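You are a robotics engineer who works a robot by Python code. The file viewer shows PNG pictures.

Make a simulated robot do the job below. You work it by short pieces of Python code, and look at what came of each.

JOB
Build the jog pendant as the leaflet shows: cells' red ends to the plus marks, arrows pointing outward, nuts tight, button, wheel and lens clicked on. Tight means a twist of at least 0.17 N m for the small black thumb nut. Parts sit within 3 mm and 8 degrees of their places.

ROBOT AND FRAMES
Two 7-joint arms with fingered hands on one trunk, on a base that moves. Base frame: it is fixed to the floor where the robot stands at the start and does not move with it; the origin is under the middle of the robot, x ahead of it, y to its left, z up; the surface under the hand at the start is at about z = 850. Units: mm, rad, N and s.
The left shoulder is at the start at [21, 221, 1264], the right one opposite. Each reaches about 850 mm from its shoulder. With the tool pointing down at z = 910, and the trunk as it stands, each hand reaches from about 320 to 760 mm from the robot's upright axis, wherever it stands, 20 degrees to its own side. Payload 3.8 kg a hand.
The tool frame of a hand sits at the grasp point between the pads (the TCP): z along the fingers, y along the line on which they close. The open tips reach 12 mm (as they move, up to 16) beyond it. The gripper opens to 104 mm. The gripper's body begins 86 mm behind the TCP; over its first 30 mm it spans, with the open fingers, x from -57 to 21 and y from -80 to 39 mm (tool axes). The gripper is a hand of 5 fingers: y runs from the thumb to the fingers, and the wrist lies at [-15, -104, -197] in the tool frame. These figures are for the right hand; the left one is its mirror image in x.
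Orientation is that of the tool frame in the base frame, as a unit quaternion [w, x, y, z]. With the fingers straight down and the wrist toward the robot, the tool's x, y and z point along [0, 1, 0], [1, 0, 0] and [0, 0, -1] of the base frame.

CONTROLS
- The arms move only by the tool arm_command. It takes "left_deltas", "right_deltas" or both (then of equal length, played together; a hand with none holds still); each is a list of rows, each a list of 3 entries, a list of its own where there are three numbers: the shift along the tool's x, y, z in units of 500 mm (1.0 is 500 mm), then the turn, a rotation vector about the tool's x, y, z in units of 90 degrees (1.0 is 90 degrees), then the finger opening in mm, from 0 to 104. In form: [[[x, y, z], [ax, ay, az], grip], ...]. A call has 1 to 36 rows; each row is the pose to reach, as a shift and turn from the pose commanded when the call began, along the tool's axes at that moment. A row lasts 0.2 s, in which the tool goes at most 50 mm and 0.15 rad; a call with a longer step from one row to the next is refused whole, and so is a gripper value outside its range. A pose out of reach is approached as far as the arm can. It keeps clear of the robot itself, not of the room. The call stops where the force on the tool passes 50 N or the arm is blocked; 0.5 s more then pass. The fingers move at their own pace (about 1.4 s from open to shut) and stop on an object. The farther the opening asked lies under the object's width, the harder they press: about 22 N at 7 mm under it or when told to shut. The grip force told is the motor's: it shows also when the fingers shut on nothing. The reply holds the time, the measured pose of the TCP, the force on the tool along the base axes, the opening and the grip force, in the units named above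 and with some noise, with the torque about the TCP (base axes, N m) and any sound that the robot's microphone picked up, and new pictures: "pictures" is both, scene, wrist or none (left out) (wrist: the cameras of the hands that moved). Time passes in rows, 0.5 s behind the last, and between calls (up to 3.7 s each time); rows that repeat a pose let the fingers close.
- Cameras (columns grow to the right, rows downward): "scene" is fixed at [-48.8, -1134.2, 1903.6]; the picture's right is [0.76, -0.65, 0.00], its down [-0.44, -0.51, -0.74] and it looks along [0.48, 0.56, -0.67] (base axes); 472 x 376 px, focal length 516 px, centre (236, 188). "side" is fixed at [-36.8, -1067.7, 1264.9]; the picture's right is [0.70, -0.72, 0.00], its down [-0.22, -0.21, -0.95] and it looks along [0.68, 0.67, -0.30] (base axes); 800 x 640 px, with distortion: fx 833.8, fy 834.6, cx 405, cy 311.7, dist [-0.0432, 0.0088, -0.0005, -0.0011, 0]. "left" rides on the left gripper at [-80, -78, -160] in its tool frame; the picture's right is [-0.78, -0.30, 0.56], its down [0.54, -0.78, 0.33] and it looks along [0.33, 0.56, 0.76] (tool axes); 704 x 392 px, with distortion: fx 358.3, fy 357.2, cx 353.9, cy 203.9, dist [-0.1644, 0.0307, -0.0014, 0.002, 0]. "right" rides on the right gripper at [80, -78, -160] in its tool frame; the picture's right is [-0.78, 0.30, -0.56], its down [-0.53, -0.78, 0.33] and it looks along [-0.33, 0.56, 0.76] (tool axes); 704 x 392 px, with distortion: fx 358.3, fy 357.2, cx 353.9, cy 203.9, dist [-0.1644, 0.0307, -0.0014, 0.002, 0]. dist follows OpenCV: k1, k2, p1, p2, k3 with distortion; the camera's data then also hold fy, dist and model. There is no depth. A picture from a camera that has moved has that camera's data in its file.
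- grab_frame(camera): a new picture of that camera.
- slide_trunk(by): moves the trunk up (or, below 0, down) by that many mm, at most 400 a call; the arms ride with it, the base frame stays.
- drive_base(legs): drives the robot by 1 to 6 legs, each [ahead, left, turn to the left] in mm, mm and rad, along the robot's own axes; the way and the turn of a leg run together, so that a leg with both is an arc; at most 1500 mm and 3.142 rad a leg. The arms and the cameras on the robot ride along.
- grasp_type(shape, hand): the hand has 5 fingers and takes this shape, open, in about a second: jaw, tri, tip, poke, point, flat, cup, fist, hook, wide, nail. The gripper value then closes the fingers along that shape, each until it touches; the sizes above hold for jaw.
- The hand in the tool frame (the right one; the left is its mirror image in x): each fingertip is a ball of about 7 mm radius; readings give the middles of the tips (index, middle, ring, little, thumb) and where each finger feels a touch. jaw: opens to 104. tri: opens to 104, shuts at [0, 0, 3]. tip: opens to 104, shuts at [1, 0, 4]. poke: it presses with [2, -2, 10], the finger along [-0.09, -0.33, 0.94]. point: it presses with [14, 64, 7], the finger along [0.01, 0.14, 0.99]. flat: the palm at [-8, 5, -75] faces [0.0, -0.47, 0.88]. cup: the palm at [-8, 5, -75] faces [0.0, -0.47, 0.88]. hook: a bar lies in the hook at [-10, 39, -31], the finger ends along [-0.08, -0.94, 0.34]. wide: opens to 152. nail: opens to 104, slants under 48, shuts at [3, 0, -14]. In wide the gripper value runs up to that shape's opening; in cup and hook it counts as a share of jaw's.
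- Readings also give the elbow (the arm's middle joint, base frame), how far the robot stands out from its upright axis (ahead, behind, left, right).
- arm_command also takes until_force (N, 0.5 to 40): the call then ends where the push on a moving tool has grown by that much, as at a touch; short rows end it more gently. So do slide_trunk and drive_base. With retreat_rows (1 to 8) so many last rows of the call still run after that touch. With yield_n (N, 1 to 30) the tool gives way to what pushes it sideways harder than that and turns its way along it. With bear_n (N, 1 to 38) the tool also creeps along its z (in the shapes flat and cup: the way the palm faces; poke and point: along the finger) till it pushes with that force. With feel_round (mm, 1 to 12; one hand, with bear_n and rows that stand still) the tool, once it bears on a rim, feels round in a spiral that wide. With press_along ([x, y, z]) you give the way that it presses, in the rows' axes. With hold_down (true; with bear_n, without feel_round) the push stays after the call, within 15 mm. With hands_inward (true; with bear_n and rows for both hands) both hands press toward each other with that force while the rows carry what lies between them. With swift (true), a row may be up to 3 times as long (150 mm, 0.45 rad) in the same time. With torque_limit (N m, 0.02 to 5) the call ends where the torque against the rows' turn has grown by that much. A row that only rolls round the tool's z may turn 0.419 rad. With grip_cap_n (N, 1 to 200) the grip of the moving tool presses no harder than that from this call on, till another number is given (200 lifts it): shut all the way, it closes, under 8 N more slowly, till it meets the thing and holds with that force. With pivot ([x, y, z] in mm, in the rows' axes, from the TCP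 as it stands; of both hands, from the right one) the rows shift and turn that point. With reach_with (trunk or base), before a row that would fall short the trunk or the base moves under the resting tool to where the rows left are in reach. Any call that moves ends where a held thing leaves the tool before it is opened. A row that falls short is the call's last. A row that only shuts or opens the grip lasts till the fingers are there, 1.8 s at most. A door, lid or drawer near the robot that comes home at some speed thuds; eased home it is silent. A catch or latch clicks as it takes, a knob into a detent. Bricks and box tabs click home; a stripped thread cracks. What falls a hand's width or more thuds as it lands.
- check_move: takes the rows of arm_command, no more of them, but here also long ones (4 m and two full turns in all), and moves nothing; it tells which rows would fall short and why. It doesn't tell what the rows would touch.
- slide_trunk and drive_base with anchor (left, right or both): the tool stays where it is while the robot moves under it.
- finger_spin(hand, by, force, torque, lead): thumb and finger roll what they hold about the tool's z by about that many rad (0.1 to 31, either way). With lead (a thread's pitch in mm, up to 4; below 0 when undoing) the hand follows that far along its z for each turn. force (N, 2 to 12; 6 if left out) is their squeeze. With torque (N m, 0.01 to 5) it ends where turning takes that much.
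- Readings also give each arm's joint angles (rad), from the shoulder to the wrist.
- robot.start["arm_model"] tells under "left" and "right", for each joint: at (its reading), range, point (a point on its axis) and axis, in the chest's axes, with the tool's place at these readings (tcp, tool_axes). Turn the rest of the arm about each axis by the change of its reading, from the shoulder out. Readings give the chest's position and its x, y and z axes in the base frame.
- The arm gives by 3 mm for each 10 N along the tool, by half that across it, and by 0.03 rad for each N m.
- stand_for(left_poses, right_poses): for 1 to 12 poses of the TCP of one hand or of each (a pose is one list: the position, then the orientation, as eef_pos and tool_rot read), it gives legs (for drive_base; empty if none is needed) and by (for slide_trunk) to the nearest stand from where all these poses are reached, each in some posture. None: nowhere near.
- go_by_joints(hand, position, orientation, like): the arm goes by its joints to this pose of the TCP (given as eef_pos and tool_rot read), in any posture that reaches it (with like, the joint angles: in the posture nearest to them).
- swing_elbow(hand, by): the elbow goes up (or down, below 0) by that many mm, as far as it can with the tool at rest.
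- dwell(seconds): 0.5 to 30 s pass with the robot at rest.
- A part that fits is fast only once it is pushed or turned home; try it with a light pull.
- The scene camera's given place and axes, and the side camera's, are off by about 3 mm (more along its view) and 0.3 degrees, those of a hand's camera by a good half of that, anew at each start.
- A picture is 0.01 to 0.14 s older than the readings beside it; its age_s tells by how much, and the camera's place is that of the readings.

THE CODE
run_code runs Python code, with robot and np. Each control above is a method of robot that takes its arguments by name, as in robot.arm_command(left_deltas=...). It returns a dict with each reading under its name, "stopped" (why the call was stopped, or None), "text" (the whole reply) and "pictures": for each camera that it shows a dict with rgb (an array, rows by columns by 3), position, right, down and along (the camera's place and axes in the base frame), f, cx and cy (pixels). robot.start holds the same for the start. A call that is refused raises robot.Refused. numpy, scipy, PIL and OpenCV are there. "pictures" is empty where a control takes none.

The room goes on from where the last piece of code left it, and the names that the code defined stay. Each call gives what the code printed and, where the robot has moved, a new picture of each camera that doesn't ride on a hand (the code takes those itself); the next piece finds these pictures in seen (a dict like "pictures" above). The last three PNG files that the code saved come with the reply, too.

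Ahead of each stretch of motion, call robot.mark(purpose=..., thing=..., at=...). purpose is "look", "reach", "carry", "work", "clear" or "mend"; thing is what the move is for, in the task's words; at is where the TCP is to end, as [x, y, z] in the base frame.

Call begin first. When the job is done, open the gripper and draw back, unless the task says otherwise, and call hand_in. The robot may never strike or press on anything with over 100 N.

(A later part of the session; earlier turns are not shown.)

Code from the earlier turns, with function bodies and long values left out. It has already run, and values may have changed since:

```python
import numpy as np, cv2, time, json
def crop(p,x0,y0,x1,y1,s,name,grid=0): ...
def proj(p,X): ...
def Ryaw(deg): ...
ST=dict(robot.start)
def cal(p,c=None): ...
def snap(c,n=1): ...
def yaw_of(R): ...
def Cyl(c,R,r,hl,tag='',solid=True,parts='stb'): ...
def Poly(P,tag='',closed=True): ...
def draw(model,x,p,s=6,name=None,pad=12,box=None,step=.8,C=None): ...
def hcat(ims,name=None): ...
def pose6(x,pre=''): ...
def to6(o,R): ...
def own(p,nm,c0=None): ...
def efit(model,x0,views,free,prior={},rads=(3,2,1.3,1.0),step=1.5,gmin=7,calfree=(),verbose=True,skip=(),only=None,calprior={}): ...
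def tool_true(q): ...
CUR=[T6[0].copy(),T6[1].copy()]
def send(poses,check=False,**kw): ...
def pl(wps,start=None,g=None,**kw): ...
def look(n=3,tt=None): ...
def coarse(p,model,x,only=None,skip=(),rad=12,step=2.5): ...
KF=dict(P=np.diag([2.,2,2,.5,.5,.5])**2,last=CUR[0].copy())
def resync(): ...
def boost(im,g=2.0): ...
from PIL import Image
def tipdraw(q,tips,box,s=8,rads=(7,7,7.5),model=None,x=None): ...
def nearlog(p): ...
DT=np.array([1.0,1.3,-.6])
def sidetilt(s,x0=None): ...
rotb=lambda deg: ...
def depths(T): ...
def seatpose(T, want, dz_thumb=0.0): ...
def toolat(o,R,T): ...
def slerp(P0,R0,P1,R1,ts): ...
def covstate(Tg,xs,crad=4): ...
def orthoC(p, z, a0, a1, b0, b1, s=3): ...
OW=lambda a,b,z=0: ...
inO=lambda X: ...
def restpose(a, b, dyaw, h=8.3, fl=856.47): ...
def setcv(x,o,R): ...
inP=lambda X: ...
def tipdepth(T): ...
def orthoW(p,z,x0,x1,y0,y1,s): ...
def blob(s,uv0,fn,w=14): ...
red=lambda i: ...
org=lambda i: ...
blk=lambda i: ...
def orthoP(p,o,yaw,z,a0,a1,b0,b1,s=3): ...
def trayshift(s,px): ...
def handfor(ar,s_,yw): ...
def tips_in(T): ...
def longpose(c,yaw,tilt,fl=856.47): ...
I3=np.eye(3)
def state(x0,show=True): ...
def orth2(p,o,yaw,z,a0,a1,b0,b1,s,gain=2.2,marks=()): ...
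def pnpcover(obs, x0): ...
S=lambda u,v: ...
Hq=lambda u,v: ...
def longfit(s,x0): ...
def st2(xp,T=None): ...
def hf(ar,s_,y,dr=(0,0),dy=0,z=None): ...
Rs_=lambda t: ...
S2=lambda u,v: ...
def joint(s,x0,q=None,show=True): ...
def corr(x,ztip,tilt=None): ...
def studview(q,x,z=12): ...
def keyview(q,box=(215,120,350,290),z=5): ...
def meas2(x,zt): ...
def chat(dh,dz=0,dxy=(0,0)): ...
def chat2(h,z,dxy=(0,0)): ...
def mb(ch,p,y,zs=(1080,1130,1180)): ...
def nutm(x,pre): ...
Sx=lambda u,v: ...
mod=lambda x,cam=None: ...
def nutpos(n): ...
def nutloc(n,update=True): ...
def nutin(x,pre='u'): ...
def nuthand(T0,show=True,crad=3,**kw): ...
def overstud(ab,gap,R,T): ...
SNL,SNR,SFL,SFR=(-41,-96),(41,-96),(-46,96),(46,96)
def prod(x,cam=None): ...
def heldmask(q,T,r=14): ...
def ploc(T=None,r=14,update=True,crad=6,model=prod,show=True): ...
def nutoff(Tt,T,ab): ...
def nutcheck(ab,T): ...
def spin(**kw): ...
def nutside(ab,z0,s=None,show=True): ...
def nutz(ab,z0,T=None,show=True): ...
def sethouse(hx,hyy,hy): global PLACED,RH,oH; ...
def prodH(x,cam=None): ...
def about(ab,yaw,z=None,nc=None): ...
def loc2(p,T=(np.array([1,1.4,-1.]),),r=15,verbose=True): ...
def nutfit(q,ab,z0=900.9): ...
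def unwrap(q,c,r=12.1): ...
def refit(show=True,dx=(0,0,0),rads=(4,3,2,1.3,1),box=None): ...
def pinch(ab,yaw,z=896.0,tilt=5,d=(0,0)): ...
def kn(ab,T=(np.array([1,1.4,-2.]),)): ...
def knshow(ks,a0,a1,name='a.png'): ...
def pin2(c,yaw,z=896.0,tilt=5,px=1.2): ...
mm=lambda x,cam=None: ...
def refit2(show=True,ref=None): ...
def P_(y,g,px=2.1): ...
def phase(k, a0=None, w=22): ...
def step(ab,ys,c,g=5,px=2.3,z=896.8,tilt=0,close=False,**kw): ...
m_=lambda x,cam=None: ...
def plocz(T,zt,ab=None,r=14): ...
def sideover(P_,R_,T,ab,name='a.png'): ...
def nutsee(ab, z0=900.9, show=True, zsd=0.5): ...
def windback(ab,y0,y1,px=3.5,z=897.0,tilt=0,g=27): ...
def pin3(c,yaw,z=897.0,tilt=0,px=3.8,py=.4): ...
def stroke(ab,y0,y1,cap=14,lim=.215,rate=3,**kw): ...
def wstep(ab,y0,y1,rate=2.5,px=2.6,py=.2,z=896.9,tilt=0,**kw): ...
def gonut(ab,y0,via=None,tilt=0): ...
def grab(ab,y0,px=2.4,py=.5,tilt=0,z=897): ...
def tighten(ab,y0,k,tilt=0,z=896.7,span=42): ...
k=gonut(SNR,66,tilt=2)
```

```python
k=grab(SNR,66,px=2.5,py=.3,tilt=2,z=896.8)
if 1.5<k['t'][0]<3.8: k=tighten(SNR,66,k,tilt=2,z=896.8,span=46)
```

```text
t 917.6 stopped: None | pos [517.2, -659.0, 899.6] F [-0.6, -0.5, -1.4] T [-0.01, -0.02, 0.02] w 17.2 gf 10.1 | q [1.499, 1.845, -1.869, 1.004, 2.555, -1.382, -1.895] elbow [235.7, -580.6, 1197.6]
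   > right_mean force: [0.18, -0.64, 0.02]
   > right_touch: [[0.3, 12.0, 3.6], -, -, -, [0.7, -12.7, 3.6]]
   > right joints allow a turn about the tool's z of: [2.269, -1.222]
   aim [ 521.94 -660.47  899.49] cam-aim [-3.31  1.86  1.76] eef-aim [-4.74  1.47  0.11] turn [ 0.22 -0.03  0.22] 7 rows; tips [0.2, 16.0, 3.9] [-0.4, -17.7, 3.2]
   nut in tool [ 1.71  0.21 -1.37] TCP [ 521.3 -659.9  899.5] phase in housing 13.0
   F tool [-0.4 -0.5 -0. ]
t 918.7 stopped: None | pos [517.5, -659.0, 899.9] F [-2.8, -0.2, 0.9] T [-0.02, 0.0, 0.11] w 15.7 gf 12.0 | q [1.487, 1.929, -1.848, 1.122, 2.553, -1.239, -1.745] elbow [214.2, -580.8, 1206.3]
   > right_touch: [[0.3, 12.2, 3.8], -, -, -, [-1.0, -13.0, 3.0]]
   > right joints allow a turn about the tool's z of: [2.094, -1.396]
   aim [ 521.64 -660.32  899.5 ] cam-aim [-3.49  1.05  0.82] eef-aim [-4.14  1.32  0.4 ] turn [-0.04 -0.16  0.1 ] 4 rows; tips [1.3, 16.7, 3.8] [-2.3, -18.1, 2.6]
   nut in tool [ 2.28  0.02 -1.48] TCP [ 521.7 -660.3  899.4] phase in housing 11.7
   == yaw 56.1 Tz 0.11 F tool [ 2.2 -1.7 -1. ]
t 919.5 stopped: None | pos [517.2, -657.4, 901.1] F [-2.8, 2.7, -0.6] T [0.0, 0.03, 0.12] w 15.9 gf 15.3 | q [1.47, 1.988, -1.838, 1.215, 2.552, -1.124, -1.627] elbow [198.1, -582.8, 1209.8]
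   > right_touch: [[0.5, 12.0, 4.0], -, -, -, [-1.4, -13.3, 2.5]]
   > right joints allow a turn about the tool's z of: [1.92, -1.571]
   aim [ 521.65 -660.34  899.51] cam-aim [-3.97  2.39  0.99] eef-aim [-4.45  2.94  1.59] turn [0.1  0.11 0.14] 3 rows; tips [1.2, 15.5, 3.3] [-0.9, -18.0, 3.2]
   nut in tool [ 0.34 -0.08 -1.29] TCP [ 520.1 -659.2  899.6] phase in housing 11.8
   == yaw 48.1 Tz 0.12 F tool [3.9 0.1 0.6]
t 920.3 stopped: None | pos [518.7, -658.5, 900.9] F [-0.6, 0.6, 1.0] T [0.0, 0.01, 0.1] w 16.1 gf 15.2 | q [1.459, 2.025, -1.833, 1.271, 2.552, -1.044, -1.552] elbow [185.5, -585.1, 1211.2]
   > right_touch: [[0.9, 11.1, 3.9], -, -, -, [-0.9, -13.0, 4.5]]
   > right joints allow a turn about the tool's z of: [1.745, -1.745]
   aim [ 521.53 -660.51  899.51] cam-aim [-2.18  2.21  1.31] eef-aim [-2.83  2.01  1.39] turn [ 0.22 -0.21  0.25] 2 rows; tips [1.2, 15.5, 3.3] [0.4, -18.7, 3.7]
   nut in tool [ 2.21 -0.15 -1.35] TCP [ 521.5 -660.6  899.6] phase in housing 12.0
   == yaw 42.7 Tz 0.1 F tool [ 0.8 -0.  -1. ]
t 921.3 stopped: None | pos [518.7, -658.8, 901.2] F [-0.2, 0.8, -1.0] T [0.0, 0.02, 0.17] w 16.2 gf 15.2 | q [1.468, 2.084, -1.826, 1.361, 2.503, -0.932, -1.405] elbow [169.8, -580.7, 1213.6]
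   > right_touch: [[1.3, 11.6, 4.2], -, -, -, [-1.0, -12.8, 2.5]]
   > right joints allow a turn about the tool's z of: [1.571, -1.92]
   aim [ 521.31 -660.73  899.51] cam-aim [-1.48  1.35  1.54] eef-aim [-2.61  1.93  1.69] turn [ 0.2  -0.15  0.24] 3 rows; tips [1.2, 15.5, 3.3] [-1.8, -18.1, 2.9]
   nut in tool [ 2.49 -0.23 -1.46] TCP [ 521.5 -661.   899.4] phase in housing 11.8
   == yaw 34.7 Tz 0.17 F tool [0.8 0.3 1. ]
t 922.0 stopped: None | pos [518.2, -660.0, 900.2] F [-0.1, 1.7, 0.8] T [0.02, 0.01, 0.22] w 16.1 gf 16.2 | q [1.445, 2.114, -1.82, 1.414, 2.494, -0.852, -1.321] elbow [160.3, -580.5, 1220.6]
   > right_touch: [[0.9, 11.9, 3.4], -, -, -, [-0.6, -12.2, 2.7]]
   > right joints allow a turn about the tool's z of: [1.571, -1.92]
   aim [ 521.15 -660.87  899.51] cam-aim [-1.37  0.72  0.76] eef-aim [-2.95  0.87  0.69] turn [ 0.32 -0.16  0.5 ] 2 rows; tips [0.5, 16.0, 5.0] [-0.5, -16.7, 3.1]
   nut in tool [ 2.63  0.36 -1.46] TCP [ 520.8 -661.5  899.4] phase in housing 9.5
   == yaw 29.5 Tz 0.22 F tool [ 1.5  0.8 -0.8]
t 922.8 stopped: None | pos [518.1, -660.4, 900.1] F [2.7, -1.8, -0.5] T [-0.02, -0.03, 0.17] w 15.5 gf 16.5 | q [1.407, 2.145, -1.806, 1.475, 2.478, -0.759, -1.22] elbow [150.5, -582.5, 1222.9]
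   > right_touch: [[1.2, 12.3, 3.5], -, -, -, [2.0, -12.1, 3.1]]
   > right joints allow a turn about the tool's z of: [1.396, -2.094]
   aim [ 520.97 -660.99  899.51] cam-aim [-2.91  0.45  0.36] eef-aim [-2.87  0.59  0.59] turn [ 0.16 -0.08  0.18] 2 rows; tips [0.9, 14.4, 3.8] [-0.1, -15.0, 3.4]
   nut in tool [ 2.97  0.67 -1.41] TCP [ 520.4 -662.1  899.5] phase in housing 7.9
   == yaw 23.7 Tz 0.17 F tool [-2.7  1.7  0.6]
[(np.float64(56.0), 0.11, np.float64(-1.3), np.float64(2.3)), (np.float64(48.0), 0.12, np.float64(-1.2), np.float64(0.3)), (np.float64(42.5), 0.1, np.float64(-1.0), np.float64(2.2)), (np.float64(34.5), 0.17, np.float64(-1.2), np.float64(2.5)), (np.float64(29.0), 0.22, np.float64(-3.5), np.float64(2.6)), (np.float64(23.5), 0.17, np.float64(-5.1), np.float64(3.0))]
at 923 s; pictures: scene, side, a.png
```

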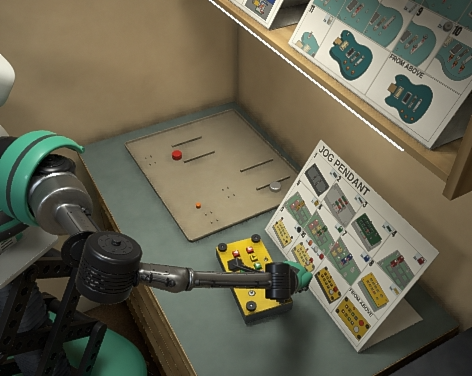

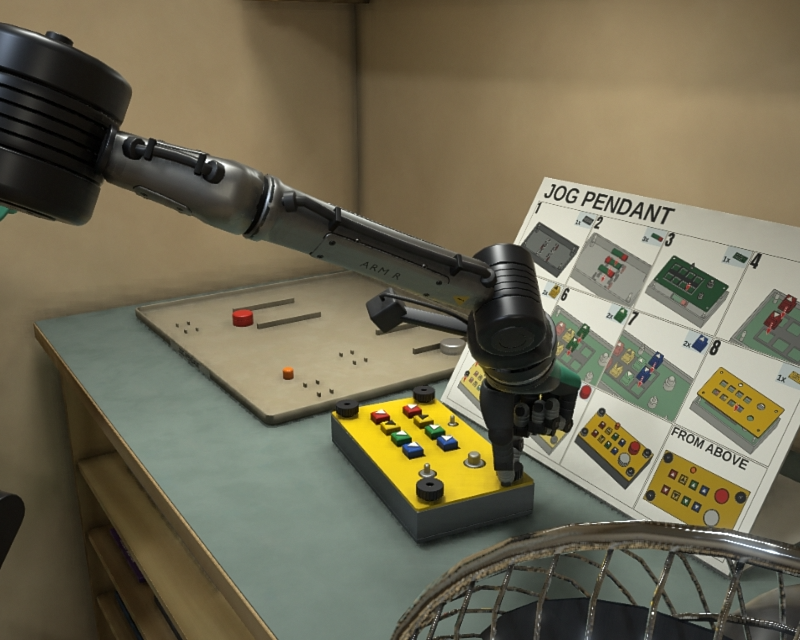

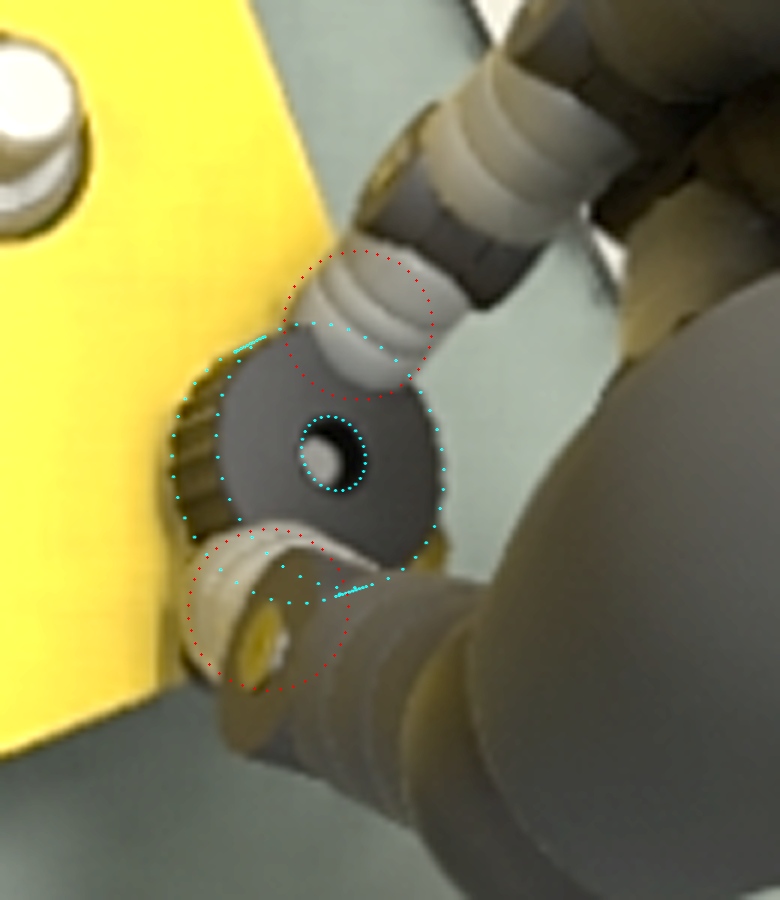

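```python
k=wstep(SNR,23.5,17,px=1.7,py=-.2,z=896.8,tilt=2,rate=2.2,grip_cap_n=16,torque_limit=.13)
r=send([(CUR[0],CUR[1],28)]); s=refit2(show=False); k=nutsee(SNR,show=False); CUR[0]=k['P'].copy(); KF['last']=CUR[0].copy()
```

```text
t 923.7 stopped: None | pos [517.2, -658.3, 899.6] F [-0.2, 2.1, 0.0] T [-0.01, -0.03, 0.14] w 15.6 gf 16.1 | q [1.358, 2.173, -1.792, 1.545, 2.461, -0.654, -1.101] elbow [142.9, -578.8, 1235.4]
   > right_touch: [[0.5, 11.5, 4.4], -, -, -, [2.5, -11.0, 3.5]]
   > right joints allow a turn about the tool's z of: [1.396, -2.269]
   aim [ 520.41 -660.69  899.51] cam-aim [-1.41  2.04  1.11] eef-aim [-3.21  2.39  0.09] turn [ 0.47 -0.12  0.4 ] 3 rows; tips [0.9, 14.4, 3.8] [4.7, -14.0, 3.1]
   nut in tool [ 0.67  0.85 -1.36] TCP [ 519.2 -660.   899.5] phase in housing 5.9
   == yaw 17.4 Tz 0.14 F tool [2.1 0.4 0. ]
t 925.2 stopped: None | pos [516.4, -658.9, 899.5] F [-1.1, -0.5, 0.3] T [-0.02, 0.05, -0.02] w 29.7 gf 0.0 | q [1.356, 2.173, -1.792, 1.541, 2.461, -0.653, -1.1] elbow [142.9, -578.8, 1235.4]
   > right_mean force: [-0.08, 1.23, -0.52]
   > right joints allow a turn about the tool's z of: [1.396, -2.269]
   aim [ 520.41 -660.69  899.51] cam-aim [-4.03  1.12  1.19] eef-aim [-4.01  1.79 -0.01] turn [ 0.39 -0.08  0.06] 1 rows; tips [-0.3, 22.8, 4.3] [0.8, -22.1, 2.7]
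hx=516.70(0.12) hyy=-554.58(0.12) hy=-21.30(0.05) [side n=272 e=0.20]
   shift 0.2 0.18 0.01
   nut in tool [ 2.45  1.66 -1.38] TCP [ 519.2 -661.7  899.5] phase in housing 8.5
at 925 s; pictures: scene, side, a.png
```

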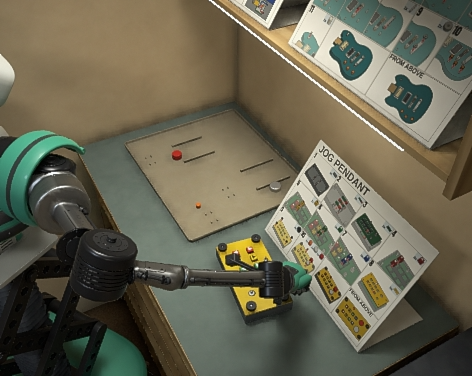

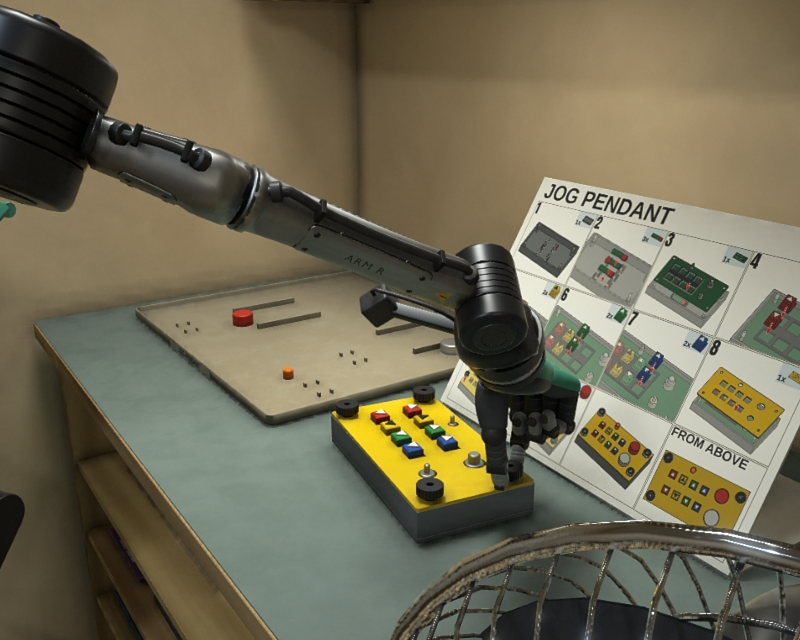

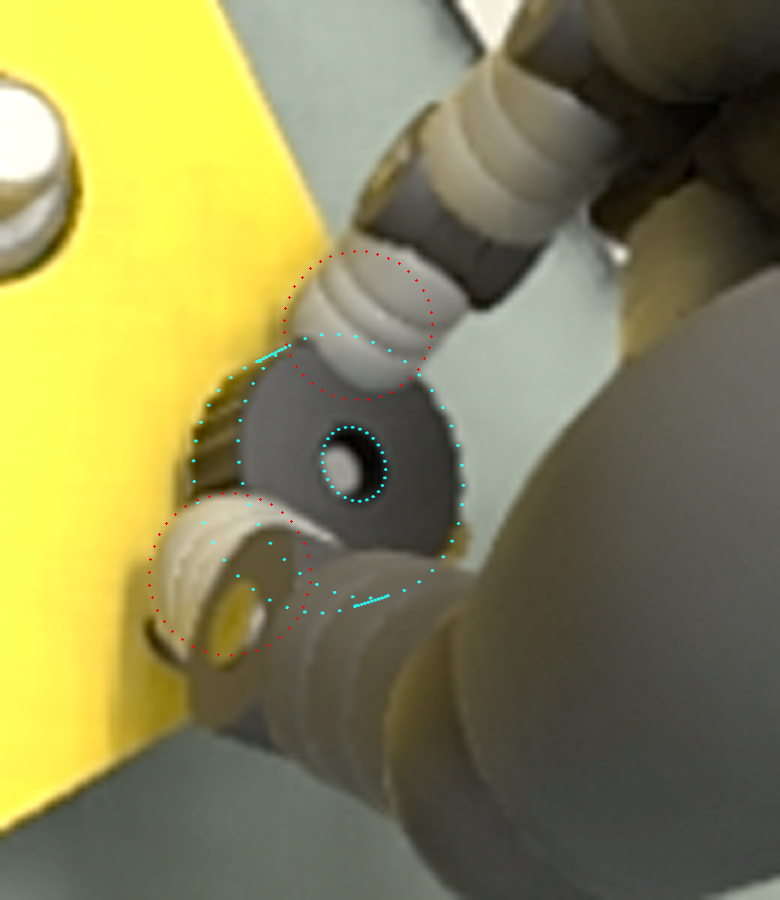

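```python
s=snap('side',12); sc=snap('scene',12)
XP=dict(lx=577,ly=-256,lz=867,lr=6.5,wx=801,wy=-346,wz=868,wr=16.5,bx=667.5,by=-28,bz=872,br=16.5,fz=856.5)
def partm(x,n,cam=None): 
    return [Cyl(np.array([x[n+'x'],x[n+'y'],(x[n+'z']+x['fz'])/2]),I3,x[n+'r'],(x[n+'z']-x['fz'])/2,'p'+n,parts='stb')]
ims=[]
for n in 'lwb':
    m_=lambda x,cam=None:partm(x,n)
    XP=efit(m_,XP,[s,sc],[n+'x',n+'y',n+'z',n+'r'],rads=(3,2,1.3,1),step=1,gmin=5,prior={n+'z':1.5,n+'r':1})
    u=proj(s,np.array([XP[n+'x'],XP[n+'y'],862])).round().astype(int); b=(u[0]-22,u[1]-18,u[0]+22,u[1]+18)
    ims.append(np.vstack([draw(m_,XP,s,12,box=b),crop(s,*b,12,'tmp_.jpg')]))
hcat(ims,'a.png')
q=look(6); Image.fromarray(boost(crop(q,380,0,704,200,5,'tmp_.jpg'),1.2)).save('b.png')
```

```text
lx=577.03(0.49) ly=-257.02(0.62) lz=867.98(0.41) lr=6.77(0.19) [side n=85 e=0.15] [scene n=85 e=0.16]
wx=801.02(0.81) wy=-344.02(0.69) wz=868.87(0.54) wr=16.83(0.32) [side n=67 e=0.29] [scene n=85 e=0.32]
bx=666.58(0.64) by=-30.47(0.91) bz=872.71(0.53) br=15.71(0.22) [side n=93 e=0.14] [scene n=94 e=0.13]
at 925 s; pictures: a.png, b.png
```

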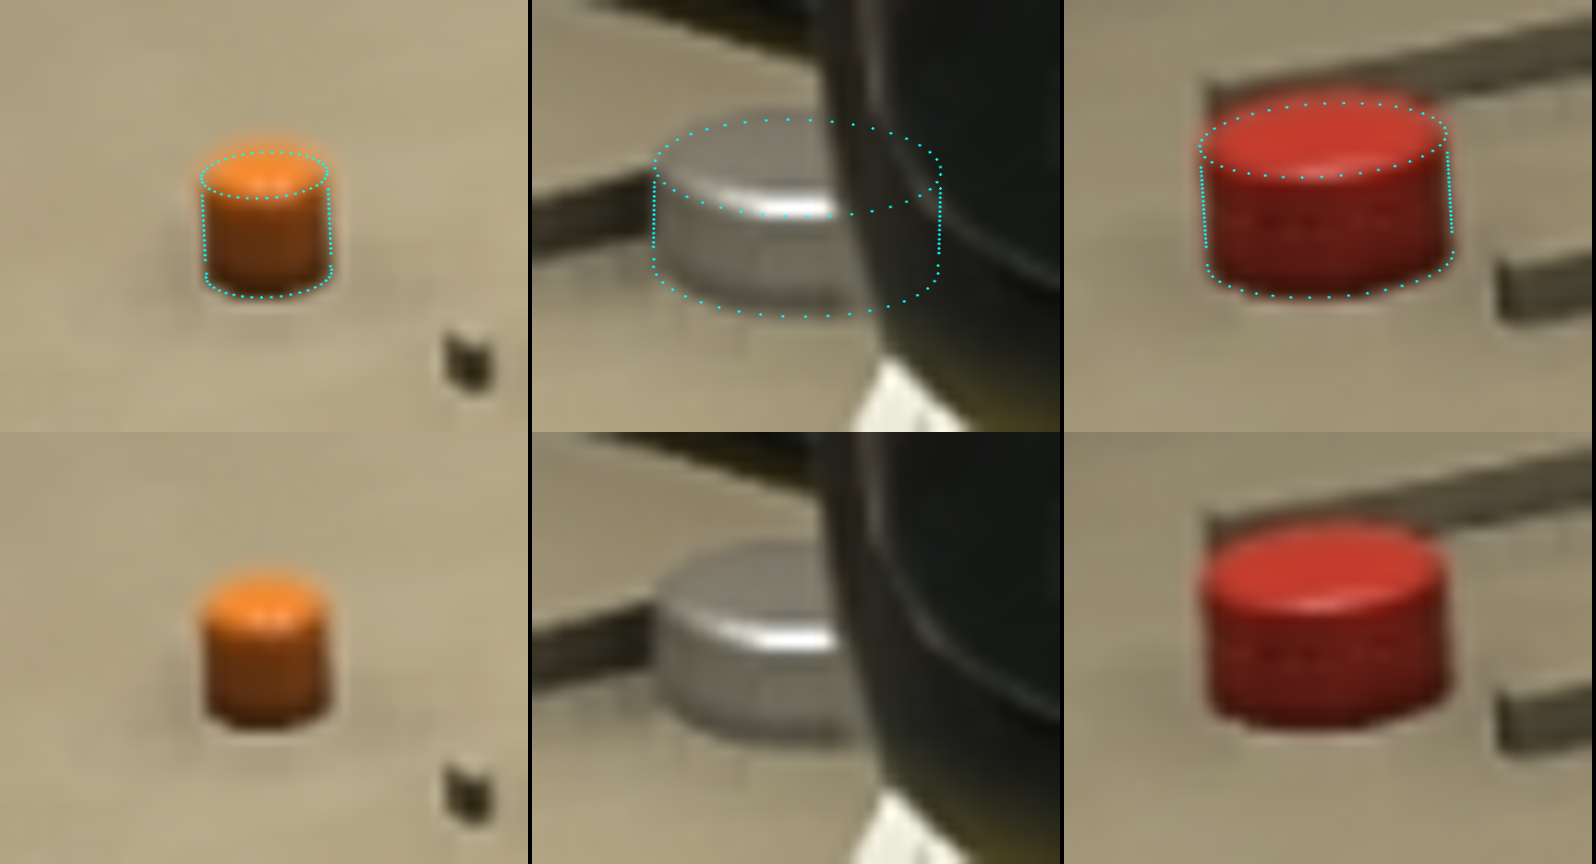

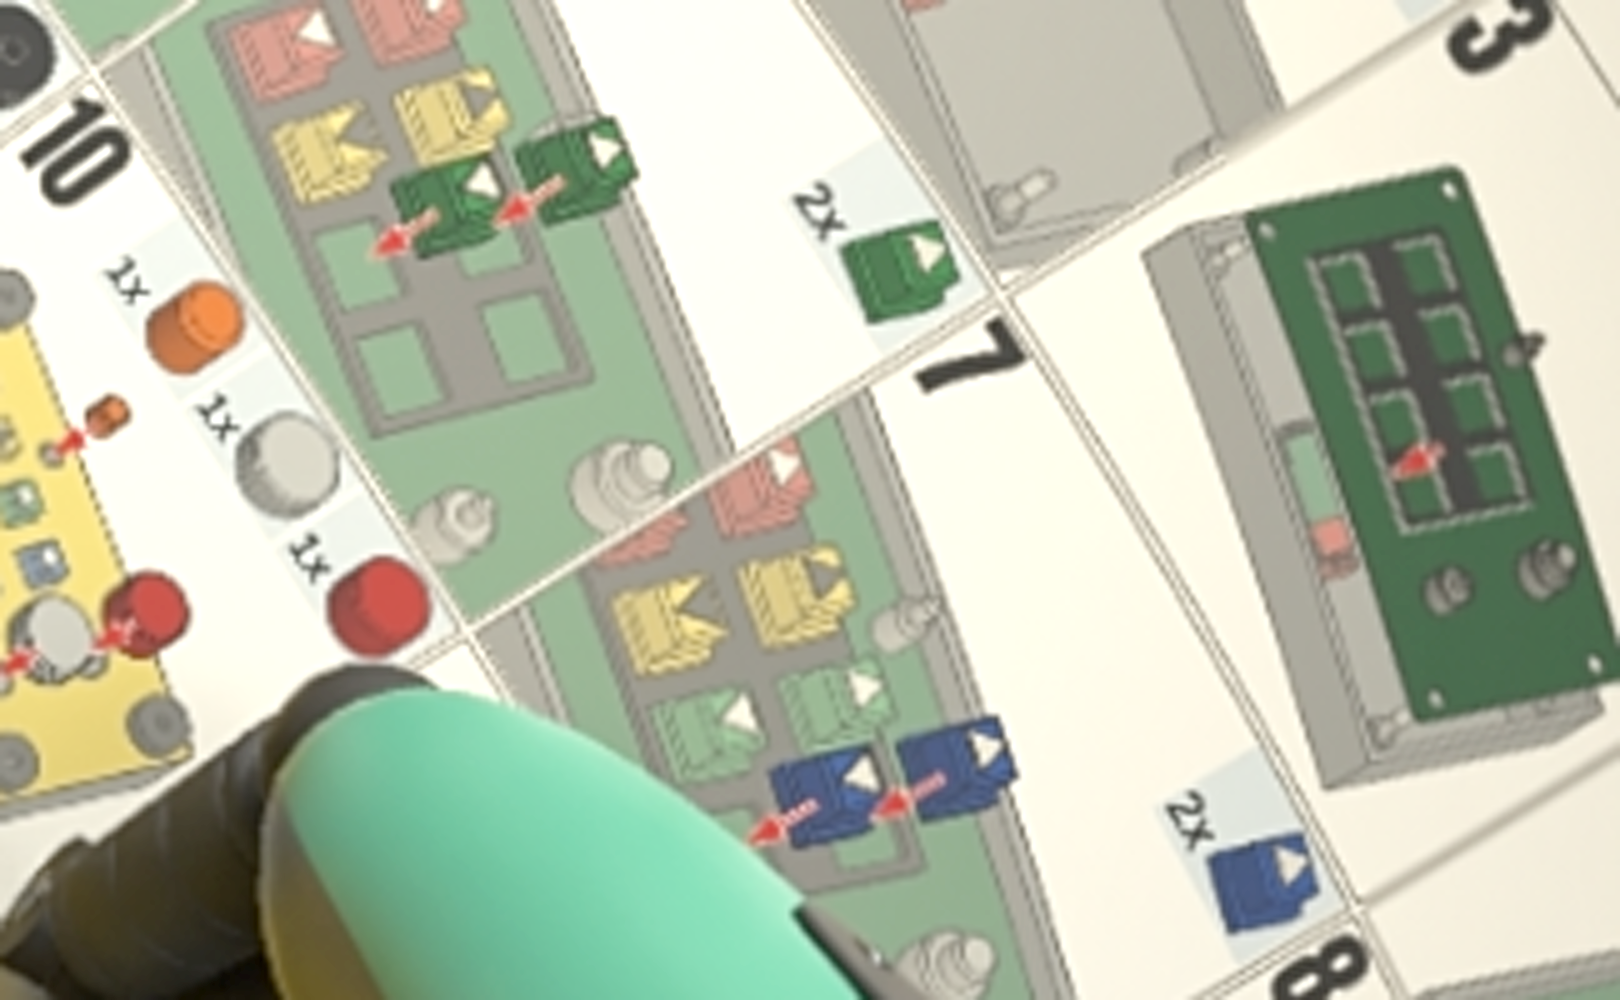

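```python
XP.update(lz=868.6,lr=7.0)
def ppos(n): return np.array([XP[n+'x'],XP[n+'y'],XP[n+'z']])
R=Ryaw(50); LG=np.array([1.8,.7,0.]); hv=np.r_[ppos('l')[:2],868.6+24]-R@LG
robot.mark(purpose='reach',thing='lens',at=(hv-[0,0,24]).round(1).tolist())
ps=pl([(CUR[0]+[0,0,32],CUR[1],32),([540,-540,945],30,28),([565,-380,940],42,27),(hv+[-2,-14,20],R,27),(hv,R,27)],v=42,rnd=12)
r=send(ps,check=True); resync()
s=snap('side',8); q=look(6)
Image.fromarray(boost(draw(lambda x,cam=None:partm(x,'l'),XP,q,5,box=(230,170,450,370)),1.3)).save('a.png')
```

```text
t 928.1 stopped: None | pos [577.6, -258.4, 895.2] F [-0.1, -0.1, 0.2] T [-0.01, 0.02, 0.04] w 28.4 gf 0.1 | q [0.778, 1.655, -1.056, 2.122, 1.44, -0.576, -0.009] elbow [298.7, -562.8, 1209.0]
   > right joints allow a turn about the tool's z of: [2.618, -3.142]
   aim [ 577.96 -258.71  892.6 ] cam-aim [0.46 0.98 2.18] eef-aim [-0.36  0.31  2.6 ] turn [ 0.34 -0.17 -0.35] 12 rows; tips [-0.3, 19.9, 4.0] [0.8, -22.1, 2.7]
at 928 s; pictures: scene, side, a.png
```

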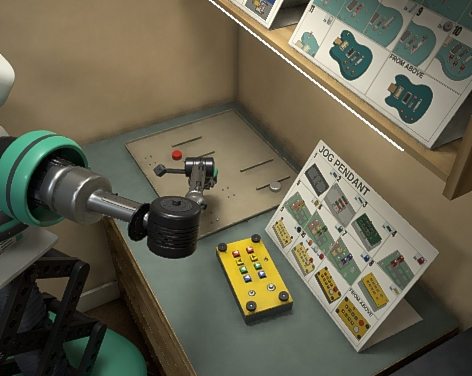

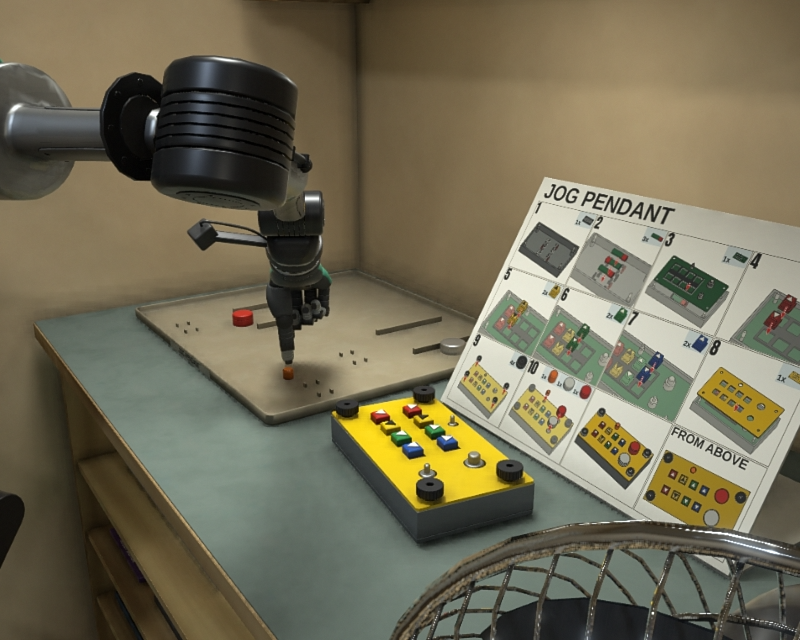

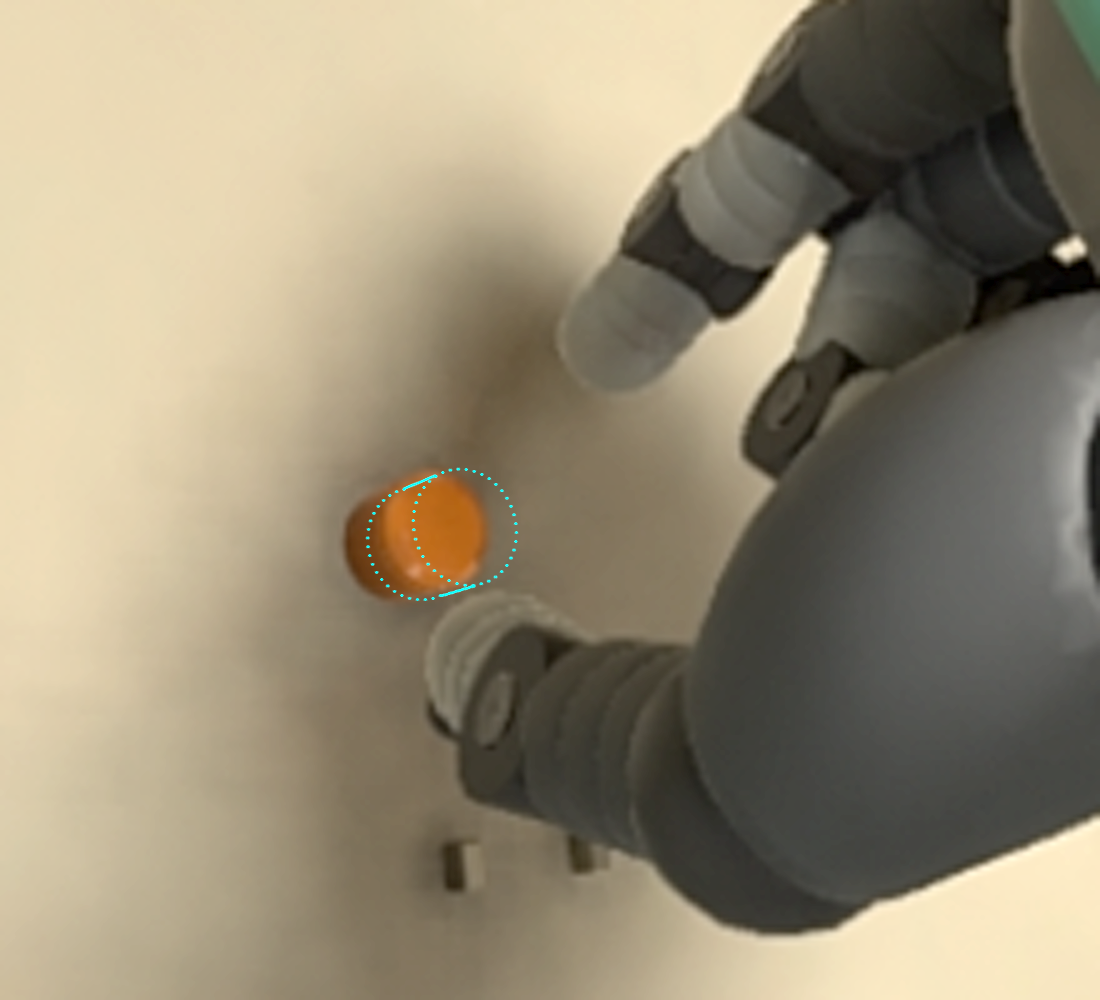

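```python
def rcyl(o,R,r,h,f=1.0,tag='p'):
    # o: middle of the underside; rounded upper edge
    return [Cyl(o+R[:,2]*(h-f)/2,R,r,(h-f)/2,tag,parts='sb'),dict(Cyl(o+R[:,2]*(h-f/2-.3*f)/1,R,r-.3*f,.5*f,tag+'t',parts='t'))]
```

```text
at 928 s; pictures: none, as the robot has not moved
```

```python
def cap(o,R,r,h,cp,f=1.2):
    # o: middle of the top; outline only
    ax=R[:,2]; d=cp-o; d=d-ax*(d@ax); d/=np.linalg.norm(d); e=np.cross(ax,d); a=np.linspace(np.pi/2+.1,3*np.pi/2-.1,17)[:,None]
    return [Cyl(o-ax*(h+f)/2,R,r,(h-f)/2,'side',parts='sb'),Poly(list(o-ax*.3*f+(r-.3*f)*(np.cos(a)*d+np.sin(a)*e)),'top',closed=False)]
def traym(n):
    return lambda x,cam=None:cap(np.array([x[n+'x'],x[n+'y'],x[n+'z']]),I3,x[n+'r'],x[n+'z']-x['fz'],cam['position'])
def partsee(n,show=True,free=True):
    p=look(6); q=cal(p); m_=traym(n); x=dict(XP)
    c=coarse(own(p,'tmpc',np.zeros(6)),m_,x,None,(),8,1); Rc=np.array([q['right'],q['down'],q['along']]).T
    o=ppos(n)-Rc@c; ray_=o-q['position']; o=q['position']+ray_*(XP[n+'z']-q['position'][2])/ray_[2]; x[n+'x'],x[n+'y']=o[:2]
    x=efit(m_,x,[q],[n+'x',n+'y']+([n+'z',n+'r'] if free else []),rads=(2.5,2,1.3,1),step=.8,gmin=4,prior={n+'z':1.,n+'r':.5})
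    if show: Image.fromarray(boost(draw(m_,x,q,6,box=(260,200,420,350)),1.3)).save('a.png')
    return x
print(CUR[0]); x=partsee('l')
```

```text
[ 578.07 -258.67  893.71]
lx=573.62(0.18) ly=-256.67(0.09) lz=868.28(0.50) lr=6.88(0.11) [cur n=76 e=0.20]
at 928 s; pictures: a.png
```

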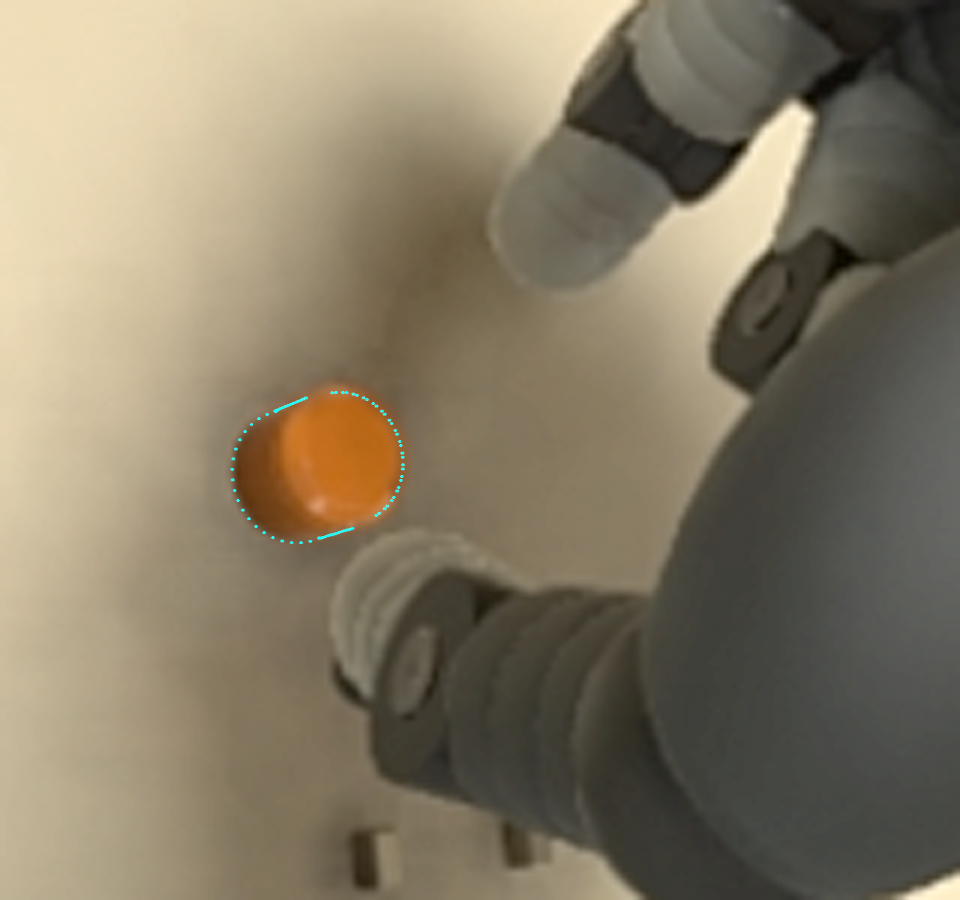

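```python
XP.update(lr=6.9,lz=868.5); CUR[0]=CUR[0]+[0,0,.9]; x=partsee('l',free=False,show=False); CUR[0]=CUR[0]+ppos('l')-np.array([x['lx'],x['ly'],XP['lz']]); KF['last']=CUR[0].copy(); print(CUR[0])
gp,R=pin3(ppos('l'),50,z=866.2,tilt=2,px=1.9,py=.6)
r=send(pl([(gp+[0,0,12],R,27),(gp,R,23)],v=9,rnd=4),until_force=3)
x=partsee('l',free=False); print('lens in tool',CUR[1].T@(np.array([x['lx'],x['ly'],XP['lz']])-CUR[0]))
```

```text
lx=574.06(0.11) ly=-256.63(0.09) [cur n=77 e=0.18]
[ 581.05 -259.06  894.61]
t 929.8 stopped: None | pos [573.5, -255.5, 869.0] F [-0.5, 0.9, -0.7] T [0.02, 0.01, -0.02] w 20.8 gf 0.1 | q [0.733, 1.641, -1.101, 2.107, 1.375, -0.469, 0.003] elbow [299.0, -559.7, 1200.2]
   > right joints allow a turn about the tool's z of: [0.0, 0.0]
   aim [ 578.04 -258.77  868.88] cam-aim [-3.45  2.41  0.9 ] eef-aim [-4.54  3.27  0.12] turn [ 0.16 -0.01 -0.03] 5 rows; tips [0.0, 19.2, 3.8] [0.1, -18.4, 3.3]
lx=578.12(0.11) ly=-258.02(0.09) [cur n=72 e=0.31]
lens in tool [0.43 0.61 0.4 ]
at 930 s; pictures: scene, side, a.png
```

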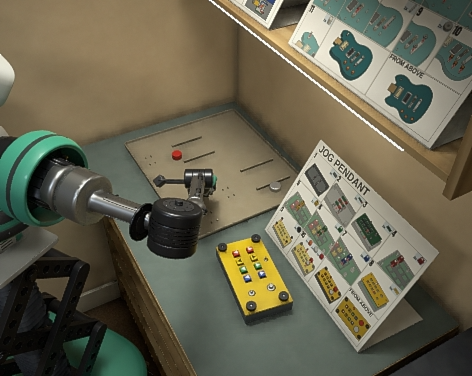

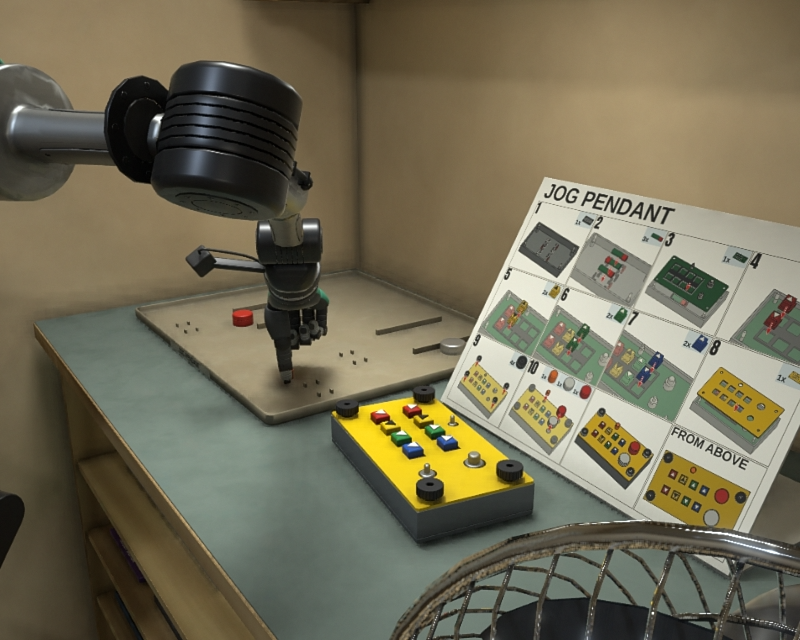

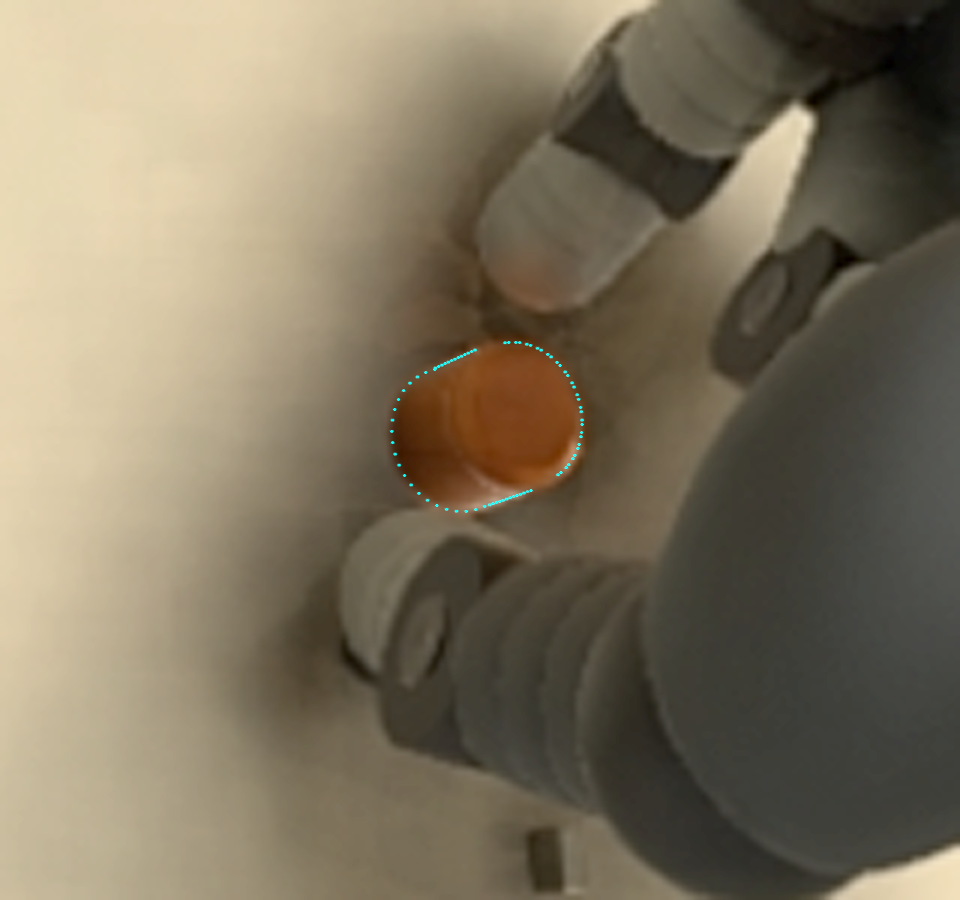

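```python
pe=CUR[0]+R@np.array([-1.3,0,.5])
r=send([(pe,R,21),(pe,R,21),(pe,R,0),(pe,R,0),(pe,R,0)],grip_cap_n=6)
def heldm(n):
    def m_(x,cam=None):
        o,R_=pose6(x,'u'); return cap(o,R_,XP[n+'r'],XP[n+'z']-XP['fz'],cam['position'])
    return m_
def parthand(n,T0,show=True,zsd=.5,rsd=1.5):
    p=look(6); q=cal(p); T_=tool_true(q); x={'u'+k:float(v) for k,v in to6(T_[0]+T_[1]@T0[0],T_[1]@T0[1]).items()}; m_=heldm(n)
    x=efit(m_,x,[q],['ux','uy','uz','urx','ury'],rads=(3,2,1.3,1),step=.8,gmin=4,prior={'uz':zsd,'urx':rsd,'ury':rsd}); o_,R_=pose6(x,'u')
    T1=(T_[1].T@(o_-T_[0]),T_[1].T@R_); print('   in tool',T1[0].round(2),'axis in world',R_[:,2].round(3))
    if show: Image.fromarray(tipdraw(p,np.array(ST['right_fingertips'])[[0,4]]+DT+[1,0,-.2],(275,190,425,345),6,model=m_,x=x)).save('a.png')
    return T1
TL0=(np.array([1.7,.6,-.1]),R.T@I3); TL=parthand('l',TL0)
```

```text
t 931.7 stopped: None | pos [574.0, -257.2, 868.4] F [0.3, -0.7, 0.4] T [0.01, -0.01, -0.02] w 8.7 gf 5.9 | q [0.733, 1.639, -1.101, 2.1, 1.386, -0.468, -0.009] elbow [299.0, -559.7, 1200.2]
   > right_mean force: [0.04, -0.16, 0.07]
   > right_touch: [[-0.4, 5.8, 2.4], -, -, -, [-0.1, -7.8, 1.9]]
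   > right joints allow a turn about the tool's z of: [0.0, 0.0]
   aim [ 579.05 -259.59  868.38] cam-aim [-3.41  1.17 -0.81] eef-aim [-5.05  2.39  0.02] turn [ 0.17  0.05 -0.02] 5 rows; tips [1.1, 11.2, 4.0] [-0.3, -12.5, 3.1]
ux=578.85(0.43) uy=-257.66(0.22) uz=868.40(0.49) urx=-0.48(1.24) ury=-0.40(1.42) [cur n=31 e=0.23]
   in tool [1.39 1.35 0.02] axis in world [-0.01  0.01  1.  ]
at 932 s; pictures: scene, side, a.png
```

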